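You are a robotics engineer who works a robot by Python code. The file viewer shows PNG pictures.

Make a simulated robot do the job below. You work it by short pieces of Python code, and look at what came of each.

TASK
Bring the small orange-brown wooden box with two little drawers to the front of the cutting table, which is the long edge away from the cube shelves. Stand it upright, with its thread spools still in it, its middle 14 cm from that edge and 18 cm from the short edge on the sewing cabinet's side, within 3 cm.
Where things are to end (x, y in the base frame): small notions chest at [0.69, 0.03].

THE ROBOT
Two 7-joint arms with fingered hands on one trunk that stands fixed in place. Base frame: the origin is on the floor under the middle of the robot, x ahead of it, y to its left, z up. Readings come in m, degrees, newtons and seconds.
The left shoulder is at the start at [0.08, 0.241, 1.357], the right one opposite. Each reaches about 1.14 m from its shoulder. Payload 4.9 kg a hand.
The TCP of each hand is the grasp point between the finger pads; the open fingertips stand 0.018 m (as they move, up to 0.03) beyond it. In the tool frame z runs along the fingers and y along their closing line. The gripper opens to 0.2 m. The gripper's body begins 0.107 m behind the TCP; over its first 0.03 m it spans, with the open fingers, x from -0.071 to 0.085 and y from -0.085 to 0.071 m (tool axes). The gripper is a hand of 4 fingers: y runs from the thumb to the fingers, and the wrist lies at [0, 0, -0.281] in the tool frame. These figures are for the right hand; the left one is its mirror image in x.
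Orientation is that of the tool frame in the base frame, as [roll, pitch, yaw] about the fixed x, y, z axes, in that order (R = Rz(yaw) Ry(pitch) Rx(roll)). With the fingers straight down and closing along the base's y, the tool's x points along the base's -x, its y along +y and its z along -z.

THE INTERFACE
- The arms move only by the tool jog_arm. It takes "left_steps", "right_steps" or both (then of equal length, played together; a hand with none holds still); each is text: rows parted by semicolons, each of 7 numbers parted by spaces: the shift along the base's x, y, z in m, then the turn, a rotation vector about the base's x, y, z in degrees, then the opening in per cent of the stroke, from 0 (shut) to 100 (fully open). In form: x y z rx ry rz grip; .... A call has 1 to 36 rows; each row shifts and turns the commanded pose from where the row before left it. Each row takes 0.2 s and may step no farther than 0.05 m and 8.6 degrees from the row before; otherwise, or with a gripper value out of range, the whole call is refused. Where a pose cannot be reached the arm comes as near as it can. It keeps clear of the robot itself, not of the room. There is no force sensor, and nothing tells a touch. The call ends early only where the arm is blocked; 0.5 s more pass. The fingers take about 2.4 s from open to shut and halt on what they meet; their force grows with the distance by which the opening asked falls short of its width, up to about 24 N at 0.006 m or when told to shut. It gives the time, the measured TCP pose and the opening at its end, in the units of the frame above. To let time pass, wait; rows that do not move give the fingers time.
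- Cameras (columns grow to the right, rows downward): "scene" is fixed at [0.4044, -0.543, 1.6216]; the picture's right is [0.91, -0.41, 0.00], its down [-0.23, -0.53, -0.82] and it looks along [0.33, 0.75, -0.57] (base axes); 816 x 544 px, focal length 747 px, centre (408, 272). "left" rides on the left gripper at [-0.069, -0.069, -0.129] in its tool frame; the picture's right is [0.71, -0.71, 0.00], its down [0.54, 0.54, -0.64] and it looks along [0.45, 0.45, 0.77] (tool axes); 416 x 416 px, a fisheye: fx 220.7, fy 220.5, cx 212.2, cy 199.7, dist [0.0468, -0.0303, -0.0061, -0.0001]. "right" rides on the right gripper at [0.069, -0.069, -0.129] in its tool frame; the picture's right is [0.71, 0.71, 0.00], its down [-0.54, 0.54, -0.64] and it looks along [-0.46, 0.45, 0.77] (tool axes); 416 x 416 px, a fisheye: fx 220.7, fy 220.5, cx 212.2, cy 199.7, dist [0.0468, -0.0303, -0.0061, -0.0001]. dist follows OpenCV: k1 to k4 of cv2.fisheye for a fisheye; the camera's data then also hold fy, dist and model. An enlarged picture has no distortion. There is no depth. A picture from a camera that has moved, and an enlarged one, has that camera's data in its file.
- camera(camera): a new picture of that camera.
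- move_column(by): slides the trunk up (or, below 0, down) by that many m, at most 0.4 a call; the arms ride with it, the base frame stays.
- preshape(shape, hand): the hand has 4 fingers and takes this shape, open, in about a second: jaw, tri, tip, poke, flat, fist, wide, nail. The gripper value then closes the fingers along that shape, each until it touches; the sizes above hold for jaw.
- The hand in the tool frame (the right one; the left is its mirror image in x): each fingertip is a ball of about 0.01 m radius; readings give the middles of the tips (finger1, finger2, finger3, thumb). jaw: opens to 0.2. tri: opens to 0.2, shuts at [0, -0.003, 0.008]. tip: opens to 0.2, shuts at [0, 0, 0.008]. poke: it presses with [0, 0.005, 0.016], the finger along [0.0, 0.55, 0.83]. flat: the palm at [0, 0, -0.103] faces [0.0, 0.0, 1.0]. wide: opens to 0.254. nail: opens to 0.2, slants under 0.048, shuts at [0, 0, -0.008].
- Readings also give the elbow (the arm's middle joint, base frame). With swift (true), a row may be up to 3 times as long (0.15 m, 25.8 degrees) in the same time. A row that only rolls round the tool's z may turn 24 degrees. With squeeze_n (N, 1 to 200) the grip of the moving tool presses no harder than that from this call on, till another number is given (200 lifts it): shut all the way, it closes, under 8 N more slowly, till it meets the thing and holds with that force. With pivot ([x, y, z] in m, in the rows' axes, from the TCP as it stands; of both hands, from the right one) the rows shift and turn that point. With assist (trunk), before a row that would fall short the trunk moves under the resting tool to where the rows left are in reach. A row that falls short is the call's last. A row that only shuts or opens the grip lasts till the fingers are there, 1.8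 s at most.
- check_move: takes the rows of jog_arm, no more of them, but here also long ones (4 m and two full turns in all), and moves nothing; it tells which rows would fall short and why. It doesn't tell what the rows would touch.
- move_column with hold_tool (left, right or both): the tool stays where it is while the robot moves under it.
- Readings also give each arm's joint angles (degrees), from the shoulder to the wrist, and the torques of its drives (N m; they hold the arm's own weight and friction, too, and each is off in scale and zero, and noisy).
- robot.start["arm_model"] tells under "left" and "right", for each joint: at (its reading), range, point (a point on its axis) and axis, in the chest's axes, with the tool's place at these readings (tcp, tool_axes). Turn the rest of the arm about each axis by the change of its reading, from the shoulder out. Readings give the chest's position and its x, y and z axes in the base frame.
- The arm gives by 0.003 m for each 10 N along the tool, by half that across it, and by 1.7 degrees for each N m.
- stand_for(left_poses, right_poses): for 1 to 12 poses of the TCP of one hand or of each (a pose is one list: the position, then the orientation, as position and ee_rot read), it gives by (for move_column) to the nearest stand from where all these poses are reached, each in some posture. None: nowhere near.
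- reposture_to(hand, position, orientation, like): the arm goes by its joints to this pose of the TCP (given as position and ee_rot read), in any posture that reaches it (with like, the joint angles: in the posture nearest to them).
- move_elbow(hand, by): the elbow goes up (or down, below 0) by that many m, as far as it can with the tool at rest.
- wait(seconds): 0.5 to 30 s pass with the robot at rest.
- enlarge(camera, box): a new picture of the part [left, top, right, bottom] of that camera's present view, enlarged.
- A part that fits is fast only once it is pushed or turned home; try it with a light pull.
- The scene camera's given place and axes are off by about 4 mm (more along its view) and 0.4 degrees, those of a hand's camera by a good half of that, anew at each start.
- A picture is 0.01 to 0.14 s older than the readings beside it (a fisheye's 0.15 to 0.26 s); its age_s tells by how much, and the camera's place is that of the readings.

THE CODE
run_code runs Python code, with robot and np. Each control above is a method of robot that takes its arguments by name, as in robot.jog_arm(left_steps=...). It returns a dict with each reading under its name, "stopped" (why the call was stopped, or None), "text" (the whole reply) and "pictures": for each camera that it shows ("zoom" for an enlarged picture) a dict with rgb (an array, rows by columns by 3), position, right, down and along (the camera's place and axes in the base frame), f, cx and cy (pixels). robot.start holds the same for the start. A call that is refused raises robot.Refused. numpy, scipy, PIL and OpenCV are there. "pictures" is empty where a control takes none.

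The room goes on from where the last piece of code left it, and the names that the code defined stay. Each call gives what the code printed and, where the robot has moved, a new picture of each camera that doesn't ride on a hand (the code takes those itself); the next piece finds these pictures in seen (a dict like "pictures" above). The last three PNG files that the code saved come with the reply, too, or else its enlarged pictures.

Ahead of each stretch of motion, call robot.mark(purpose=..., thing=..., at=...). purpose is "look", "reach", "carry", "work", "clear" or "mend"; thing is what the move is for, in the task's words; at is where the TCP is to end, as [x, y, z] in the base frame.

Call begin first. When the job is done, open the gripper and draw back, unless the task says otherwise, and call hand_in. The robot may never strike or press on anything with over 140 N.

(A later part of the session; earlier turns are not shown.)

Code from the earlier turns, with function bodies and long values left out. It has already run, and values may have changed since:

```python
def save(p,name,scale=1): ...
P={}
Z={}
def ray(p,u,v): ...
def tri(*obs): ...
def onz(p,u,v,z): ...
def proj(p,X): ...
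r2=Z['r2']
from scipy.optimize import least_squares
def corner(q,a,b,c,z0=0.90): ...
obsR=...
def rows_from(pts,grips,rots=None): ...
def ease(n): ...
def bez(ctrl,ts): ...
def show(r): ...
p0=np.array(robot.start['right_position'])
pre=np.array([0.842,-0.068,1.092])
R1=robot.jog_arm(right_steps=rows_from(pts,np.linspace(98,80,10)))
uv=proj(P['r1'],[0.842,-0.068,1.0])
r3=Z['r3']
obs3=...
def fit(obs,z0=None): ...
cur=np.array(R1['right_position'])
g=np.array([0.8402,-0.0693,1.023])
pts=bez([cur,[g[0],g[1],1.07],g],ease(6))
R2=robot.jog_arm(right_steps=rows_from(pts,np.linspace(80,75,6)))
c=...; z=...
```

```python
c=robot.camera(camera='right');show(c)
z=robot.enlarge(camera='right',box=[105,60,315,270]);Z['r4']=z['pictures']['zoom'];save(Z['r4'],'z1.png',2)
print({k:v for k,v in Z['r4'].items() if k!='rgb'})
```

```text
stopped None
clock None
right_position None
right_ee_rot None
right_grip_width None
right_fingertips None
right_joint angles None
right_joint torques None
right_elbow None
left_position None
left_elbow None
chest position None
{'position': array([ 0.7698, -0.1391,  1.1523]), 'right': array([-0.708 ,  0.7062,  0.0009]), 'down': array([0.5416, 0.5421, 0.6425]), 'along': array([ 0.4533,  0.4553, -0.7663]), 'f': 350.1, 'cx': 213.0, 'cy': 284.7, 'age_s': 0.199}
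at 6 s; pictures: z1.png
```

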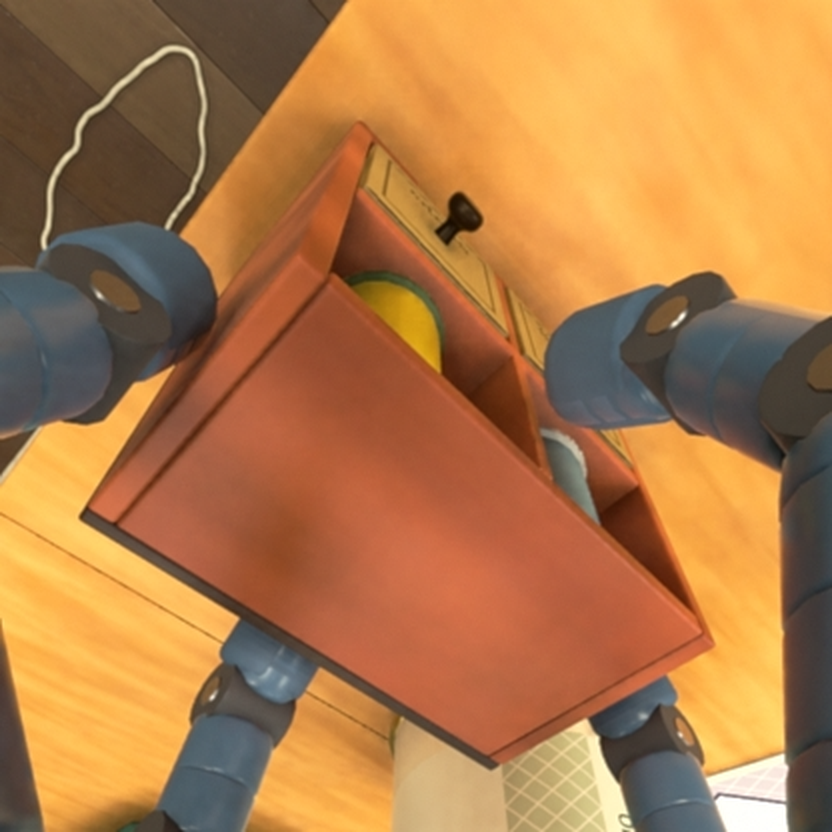

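```python
robot.mark(purpose='carry',thing='small wooden box with two drawers',at=[0.69,0.03,1.022])
pts=bez([[0,0,0],[0,0,0.02],[-0.006,0.004,0.03]],ease(5))
R4=robot.jog_arm(right_steps=rows_from(pts,[31]*5))
show(R4)
z=robot.enlarge(camera='right',box=[105,60,315,270]);Z['r5']=z['pictures']['zoom'];save(Z['r5'],'z1.png',2)
print({k:v for k,v in Z['r5'].items() if k!='rgb'})
z=robot.enlarge(camera='scene',box=[520,380,720,544]);save(z['pictures']['zoom'],'z2.png')
```

```text
stopped None
clock 7.7
right_position [0.834, -0.0628, 1.0525]
right_ee_rot [180.0, -0.1, -179.9]
right_grip_width 0.1021
right_fingertips [[0.0406, 0.0004, 0.0056], [-0.0002, 0.0684, 0.008], [-0.0429, -0.0003, 0.0061], [0.0001, -0.067, 0.008]]
right_joint angles [17.9, 83.3, -81.9, 66.0, 80.4, -94.4, -42.7]
right_joint torques [1.89, 41.98, 14.16, 4.03, 0.3, -0.31, -0.51]
right_elbow [0.514, -0.3371, 1.3119]
left_position [0.7332, 0.3487, 1.2148]
left_elbow [0.4871, 0.0565, 1.3278]
chest position [0.0077, -0.0016, 1.3582]
{'position': array([ 0.764 , -0.1338,  1.1815]), 'right': array([-0.7086,  0.7056,  0.001 ]), 'down': array([0.5417, 0.5432, 0.6415]), 'along': array([ 0.452 ,  0.4551, -0.7671]), 'f': 350.1, 'cx': 213.0, 'cy': 284.7, 'age_s': 0.199}
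at 8 s; pictures: scene, z1.png, z2.png
```

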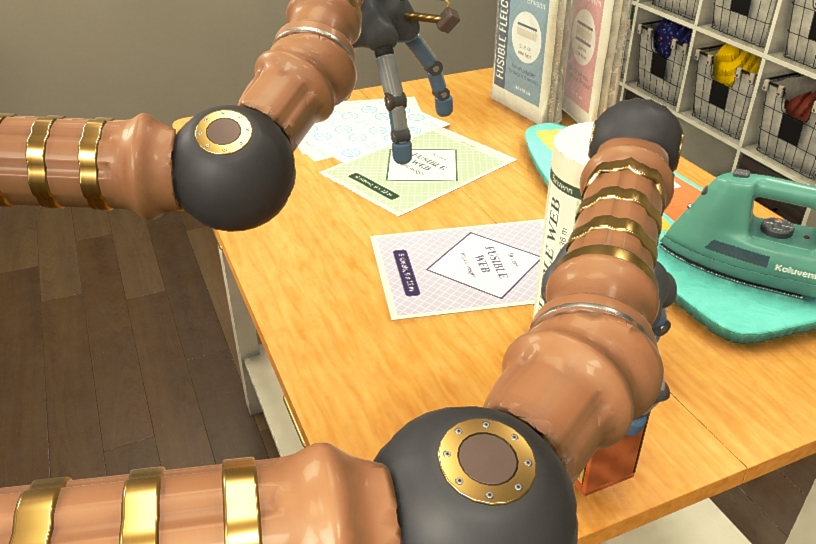

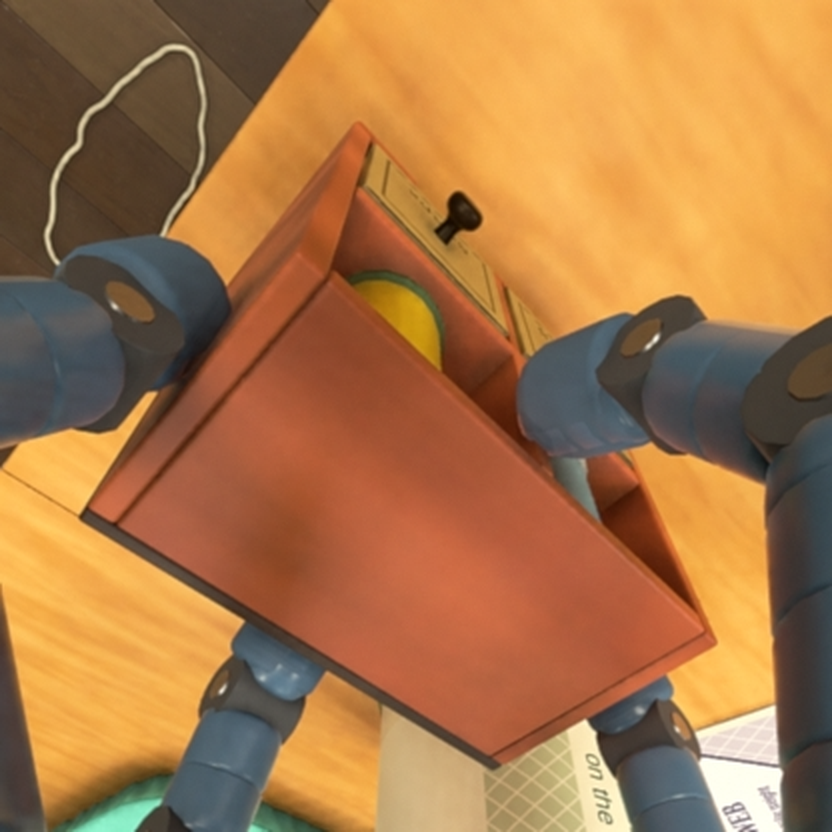

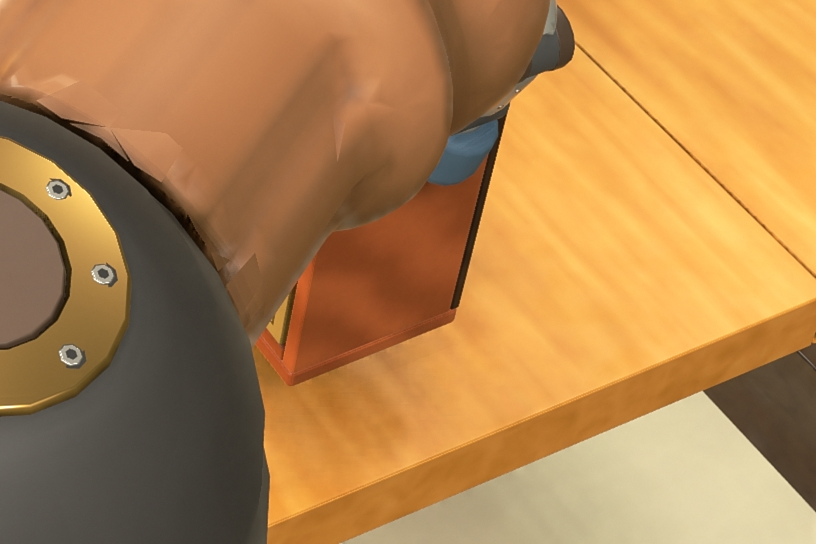

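```python
cur=np.array([0.8343,-0.0636,1.0522]);end=np.array([0.69,0.03,1.0212])
ctrl=[cur,[0.77,-0.022,1.058],[0.69,0.03,1.058],[0.69,0.03,1.058],[0.69,0.03,1.045],end]
pts=bez(ctrl,ease(17));print(np.round(pts,4))
rows=rows_from(pts,[31]*17)
ck=robot.check_move(right_steps=rows)['text'];print(ck)
if 'every row is in reach' in ck:
    R5=robot.jog_arm(right_steps=rows);show(R5)
    z=robot.enlarge(camera='right',box=[105,60,315,270]);Z['r6']=z['pictures']['zoom'];save(Z['r6'],'z1.png',2)
    print({k:v for k,v in Z['r6'].items() if k!='rgb'})
    c=robot.camera(camera='right');P['r6']=c['pictures']['right'];save(P['r6'],'r2.png',2)
    c=robot.camera(camera='left');P['l6']=c['pictures']['left'];save(P['l6'],'l2.png',2)
```

```text
[[ 0.8343 -0.0636  1.0522]
 [ 0.8316 -0.0618  1.0524]
 [ 0.8233 -0.0565  1.0531]
 [ 0.8097 -0.0477  1.0541]
 [ 0.7916 -0.0359  1.0551]
 [ 0.7704 -0.0222  1.056 ]
 [ 0.7487 -0.0081  1.0565]
 [ 0.729   0.0047  1.0564]
 [ 0.7132  0.015   1.0555]
 [ 0.702   0.0222  1.0535]
 [ 0.6953  0.0265  1.0502]
 [ 0.6919  0.0287  1.0458]
 [ 0.6905  0.0296  1.0405]
 [ 0.6901  0.0299  1.0349]
 [ 0.69    0.03    1.0295]
 [ 0.69    0.03    1.0251]
 [ 0.69    0.03    1.0222]
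 [ 0.69    0.03    1.0212]]
every row is in reach
right fingertips at the last pose, as now bent (base frame): [[0.65, 0.028, 1.016], [0.691, 0.096, 1.013], [0.734, 0.028, 1.015], [0.691, -0.04, 1.013]]
stopped None
clock 11.3
right_position [0.6893, 0.0294, 1.0224]
right_ee_rot [180.0, -0.1, -179.9]
right_grip_width 0.1019
right_fingertips [[0.0406, 0.0004, 0.0056], [-0.0002, 0.0684, 0.008], [-0.0429, -0.0003, 0.0061], [0.0001, -0.067, 0.008]]
right_joint angles [19.3, 79.9, -85.2, 91.1, 79.7, -94.8, -19.0]
right_joint torques [1.7, 36.32, 15.15, 5.16, 0.22, -0.21, -0.55]
right_elbow [0.5112, -0.3479, 1.28]
left_position [0.7332, 0.3489, 1.2147]
left_elbow [0.4879, 0.0568, 1.3237]
chest position [0.0081, 0.0, 1.3544]
{'position': array([ 0.62  , -0.0407,  1.1516]), 'right': array([-0.706 ,  0.7082,  0.0016]), 'down': array([0.5437, 0.5404, 0.6421]), 'along': array([ 0.4538,  0.4542, -0.7667]), 'f': 350.1, 'cx': 213.0, 'cy': 284.7, 'age_s': 0.216}
at 11 s; pictures: scene, z1.png, r2.png, l2.png
```

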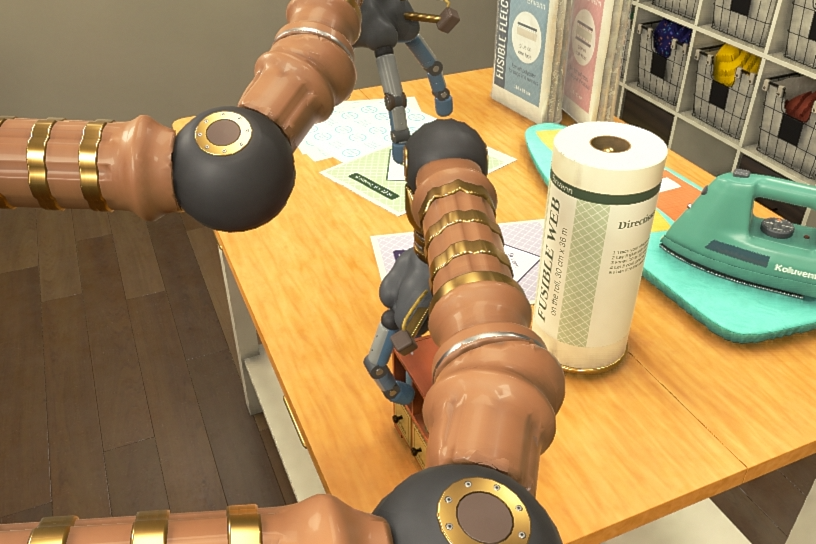

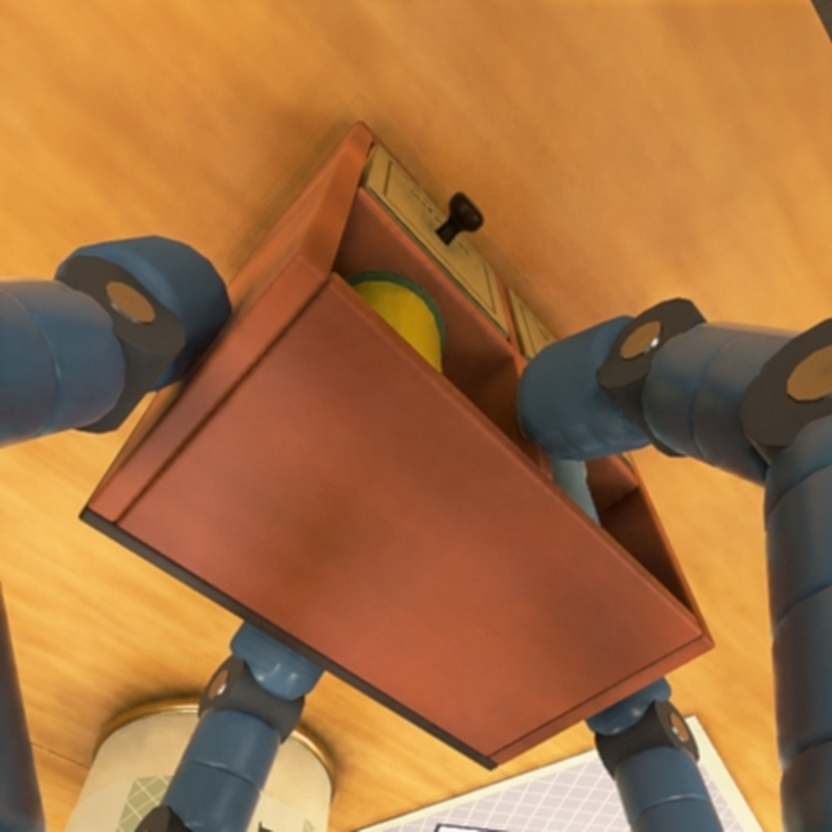

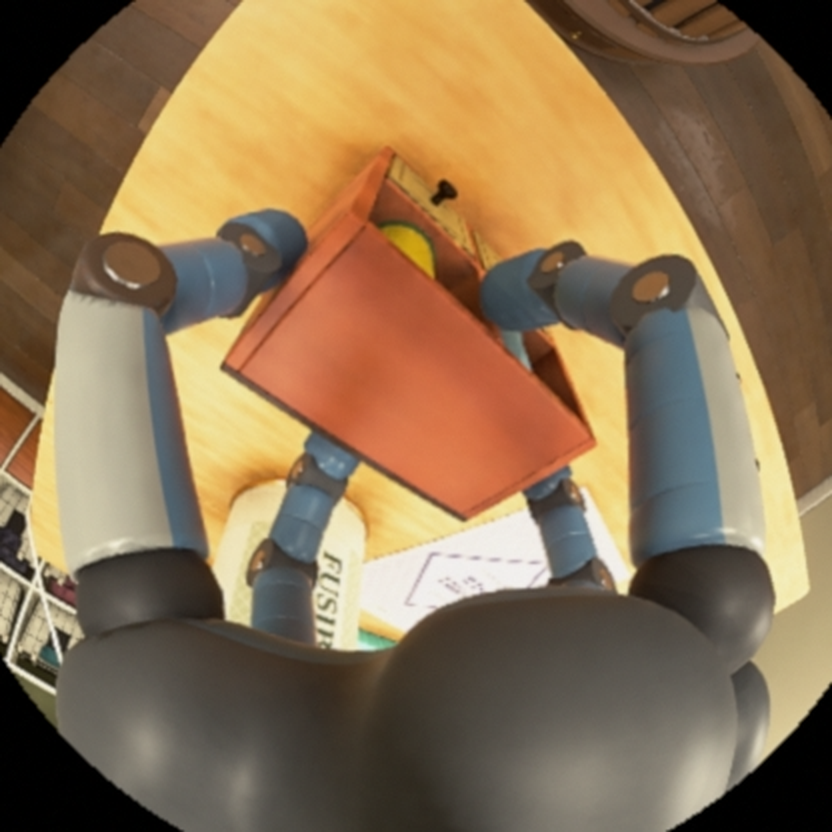

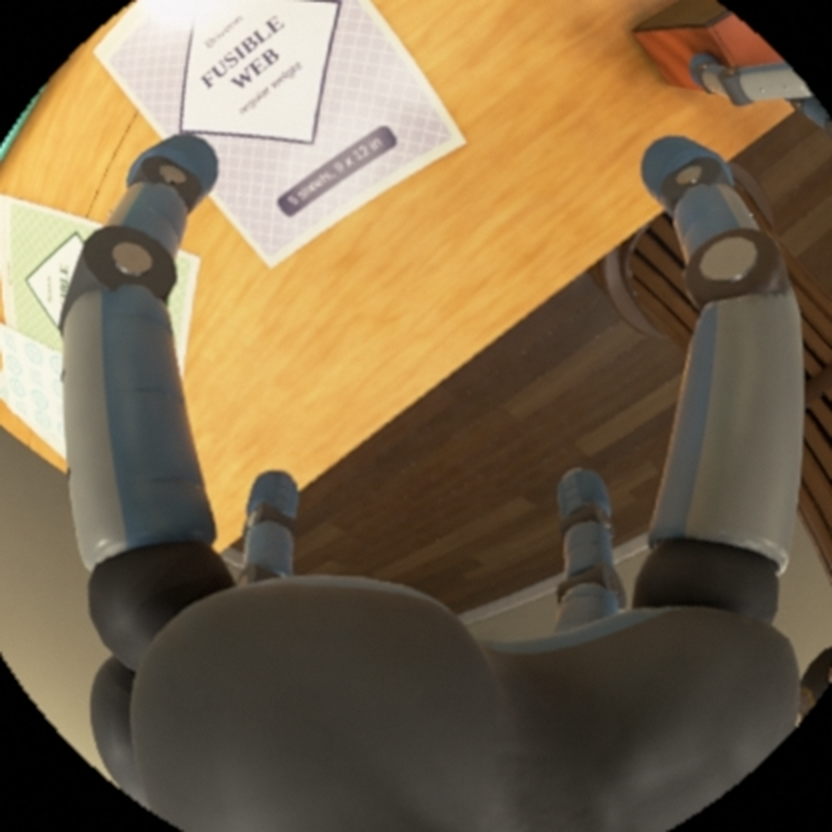

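```python
r6=Z['r6'];p6=P['r6']
top=[onz(r6,u/2,v/2,1.038) for u,v in [(300,253),(79,516),(493,770),(714,645)]]
mid=np.mean(top,axis=0);print(top,mid)
fe=[onz(p6,u/2,v/2,0.90) for u,v in [(527,0),(660,168),(790,470)]];se=[onz(p6,u/2,v/2,0.90) for u,v in [(243,0),(150,128),(102,228)]]
print('front edge',fe,'short edge',se)
dx=mid[0]-np.mean([e[0] for e in fe]);dy=mid[1]-np.mean([e[1] for e in se]);print(dx,dy)
if abs(dx-0.14)<0.012 and abs(dy-0.18)<0.012:
    out=np.array([0.66,-0.06,1.15])
    robot.mark(purpose='clear',thing='small wooden box with two drawers',at=out.tolist())
    cur=np.array([0.69,0.03,1.0212])
    pts=bez([cur,cur+[0,0,0.07],cur+[0,0,0.125],out],ease(9))
    rows='0 0 0 0 0 0 80; '+rows_from(pts,np.linspace(82,100,9))
    ck=robot.check_move(right_steps=rows)['text'];print(ck,np.round(pts,3))
    if 'every row is in reach' in ck:
        R6=robot.jog_arm(right_steps=rows);show(R6)
        c=robot.camera(camera='right');P['r7']=c['pictures']['right'];save(P['r7'],'r2.png',2)
        uv=proj(P['r7'],[0.69,0.03,0.97])
        z=robot.enlarge(camera='right',box=[int(uv[0]-70),int(uv[1]-70),int(uv[0]+70),int(uv[1]+70)]);Z['r7']=z['pictures']['zoom'];save(Z['r7'],'z1.png',2)
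        z=robot.enlarge(camera='scene',box=[330,300,540,500]);Z['s7']=z['pictures']['zoom'];save(Z['s7'],'z2.png')
```

```text
[array([ 0.656 , -0.0318,  1.038 ]), array([ 0.7261, -0.0321,  1.038 ]), array([0.7257, 0.0913, 1.038 ]), array([0.6562, 0.0904, 1.038 ])] [0.691   0.02945 1.038  ]
front edge [array([ 0.5451, -0.0413,  0.9   ]), array([0.5452, 0.0812, 0.9   ]), array([0.5436, 0.4881, 0.9   ])] short edge [array([ 0.6427, -0.1514,  0.9   ]), array([ 0.7352, -0.1525,  0.9   ]), array([ 0.8151, -0.1511,  0.9   ])]
0.14636666666666664 0.18111666666666668
every row is in reach
right fingertips at the last pose, as now bent (base frame): [[0.62, -0.062, 1.145], [0.661, 0.006, 1.142], [0.704, -0.062, 1.144], [0.661, -0.13, 1.142]] [[ 0.69   0.03   1.021]
 [ 0.69   0.03   1.027]
 [ 0.69   0.03   1.045]
 [ 0.69   0.029  1.07 ]
 [ 0.688  0.024  1.098]
 [ 0.684  0.012  1.122]
 [ 0.677 -0.008  1.138]
 [ 0.669 -0.032  1.147]
 [ 0.663 -0.052  1.15 ]
 [ 0.66  -0.06   1.15 ]]
stopped None
clock 15.1
right_position [0.6589, -0.0604, 1.1491]
right_ee_rot [179.9, -0.1, -179.9]
right_grip_width 0.1986
right_fingertips [[0.11, 0.0002, 0.008], [-0.0001, 0.1108, 0.0084], [-0.1092, 0.0002, 0.0086], [-0.0001, -0.1096, 0.0079]]
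right_joint angles [30.7, 89.7, -79.9, 102.4, 91.7, -99.7, -18.2]
right_joint torques [0.48, 33.7, 14.11, 1.08, 0.24, -0.33, -0.56]
right_elbow [0.4847, -0.4325, 1.3627]
left_position [0.7332, 0.3485, 1.2147]
left_elbow [0.4871, 0.056, 1.3239]
chest position [0.0083, -0.0004, 1.3545]
at 15 s; pictures: scene, r2.png, z1.png, z2.png
```

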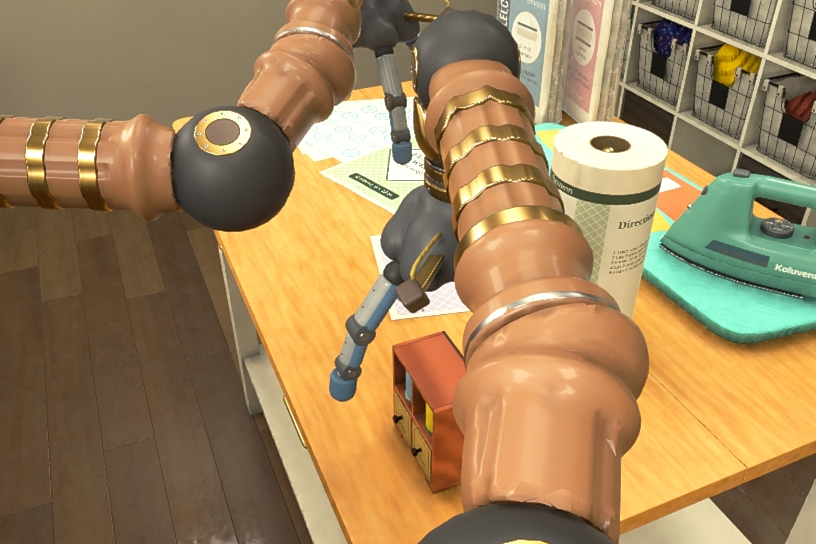

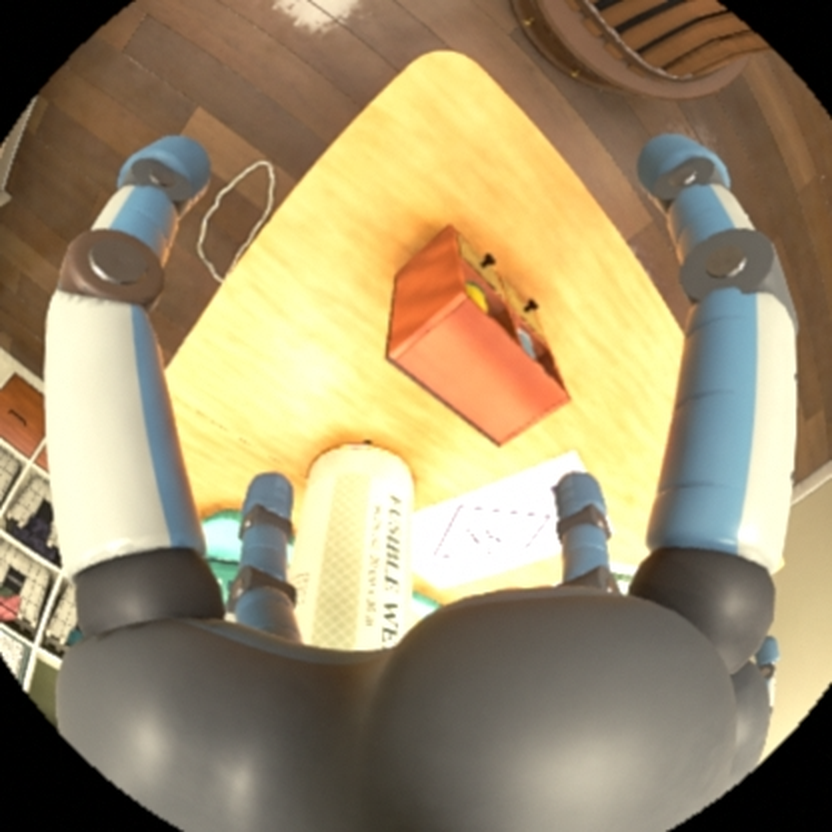

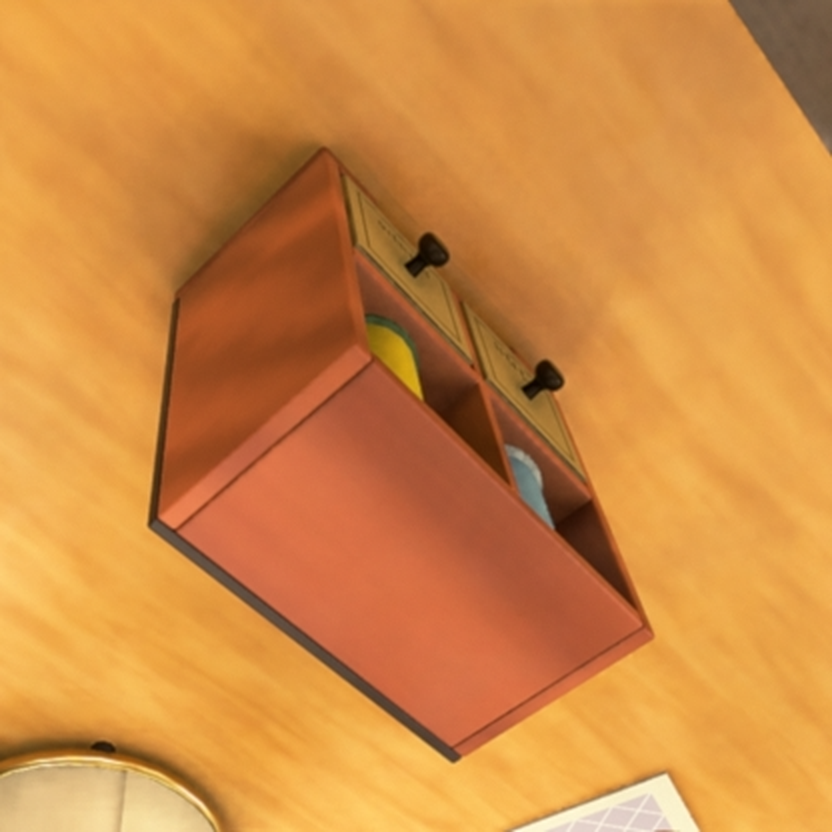

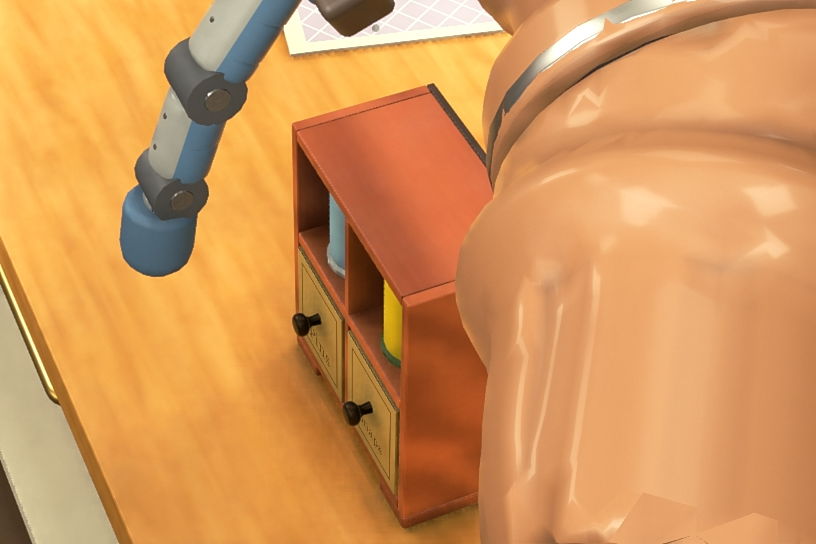

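```python
r7=Z['r7'];p7=P['r7']
q=fit([(r7,(-1,-1,1),357/2,346/2),(r7,(1,-1,1),148/2,523/2),(r7,(1,1,1),455/2,762/2),(r7,(-1,1,1),654/2,635/2),(r7,(-1,-1,0),324/2,146/2),(r7,(1,-1,0),174/2,295/2)],0.90)
fe=[onz(p7,u/2,v/2,0.90) for u,v in [(520,110),(680,330)]];se=[onz(p7,u/2,v/2,0.90) for u,v in [(345,130),(168,367)]]
print(fe,se,q[0]-np.mean([e[0] for e in fe]),q[1]-np.mean([e[1] for e in se]))
```

```text
[0.6912 0.0288 0.0014 0.0692 0.1215 0.1363 0.9   ] 0.08 0.0006
[array([ 0.5469, -0.0661,  0.9   ]), array([0.5464, 0.2204, 0.9   ])] [array([ 0.6584, -0.1524,  0.9   ]), array([ 0.9892, -0.1535,  0.9   ])] 0.1445547876041583 0.18173575965058678
at 15 s; pictures: none, as the robot has not moved
```

Request:
hand_in()

```text
Handed in.
```

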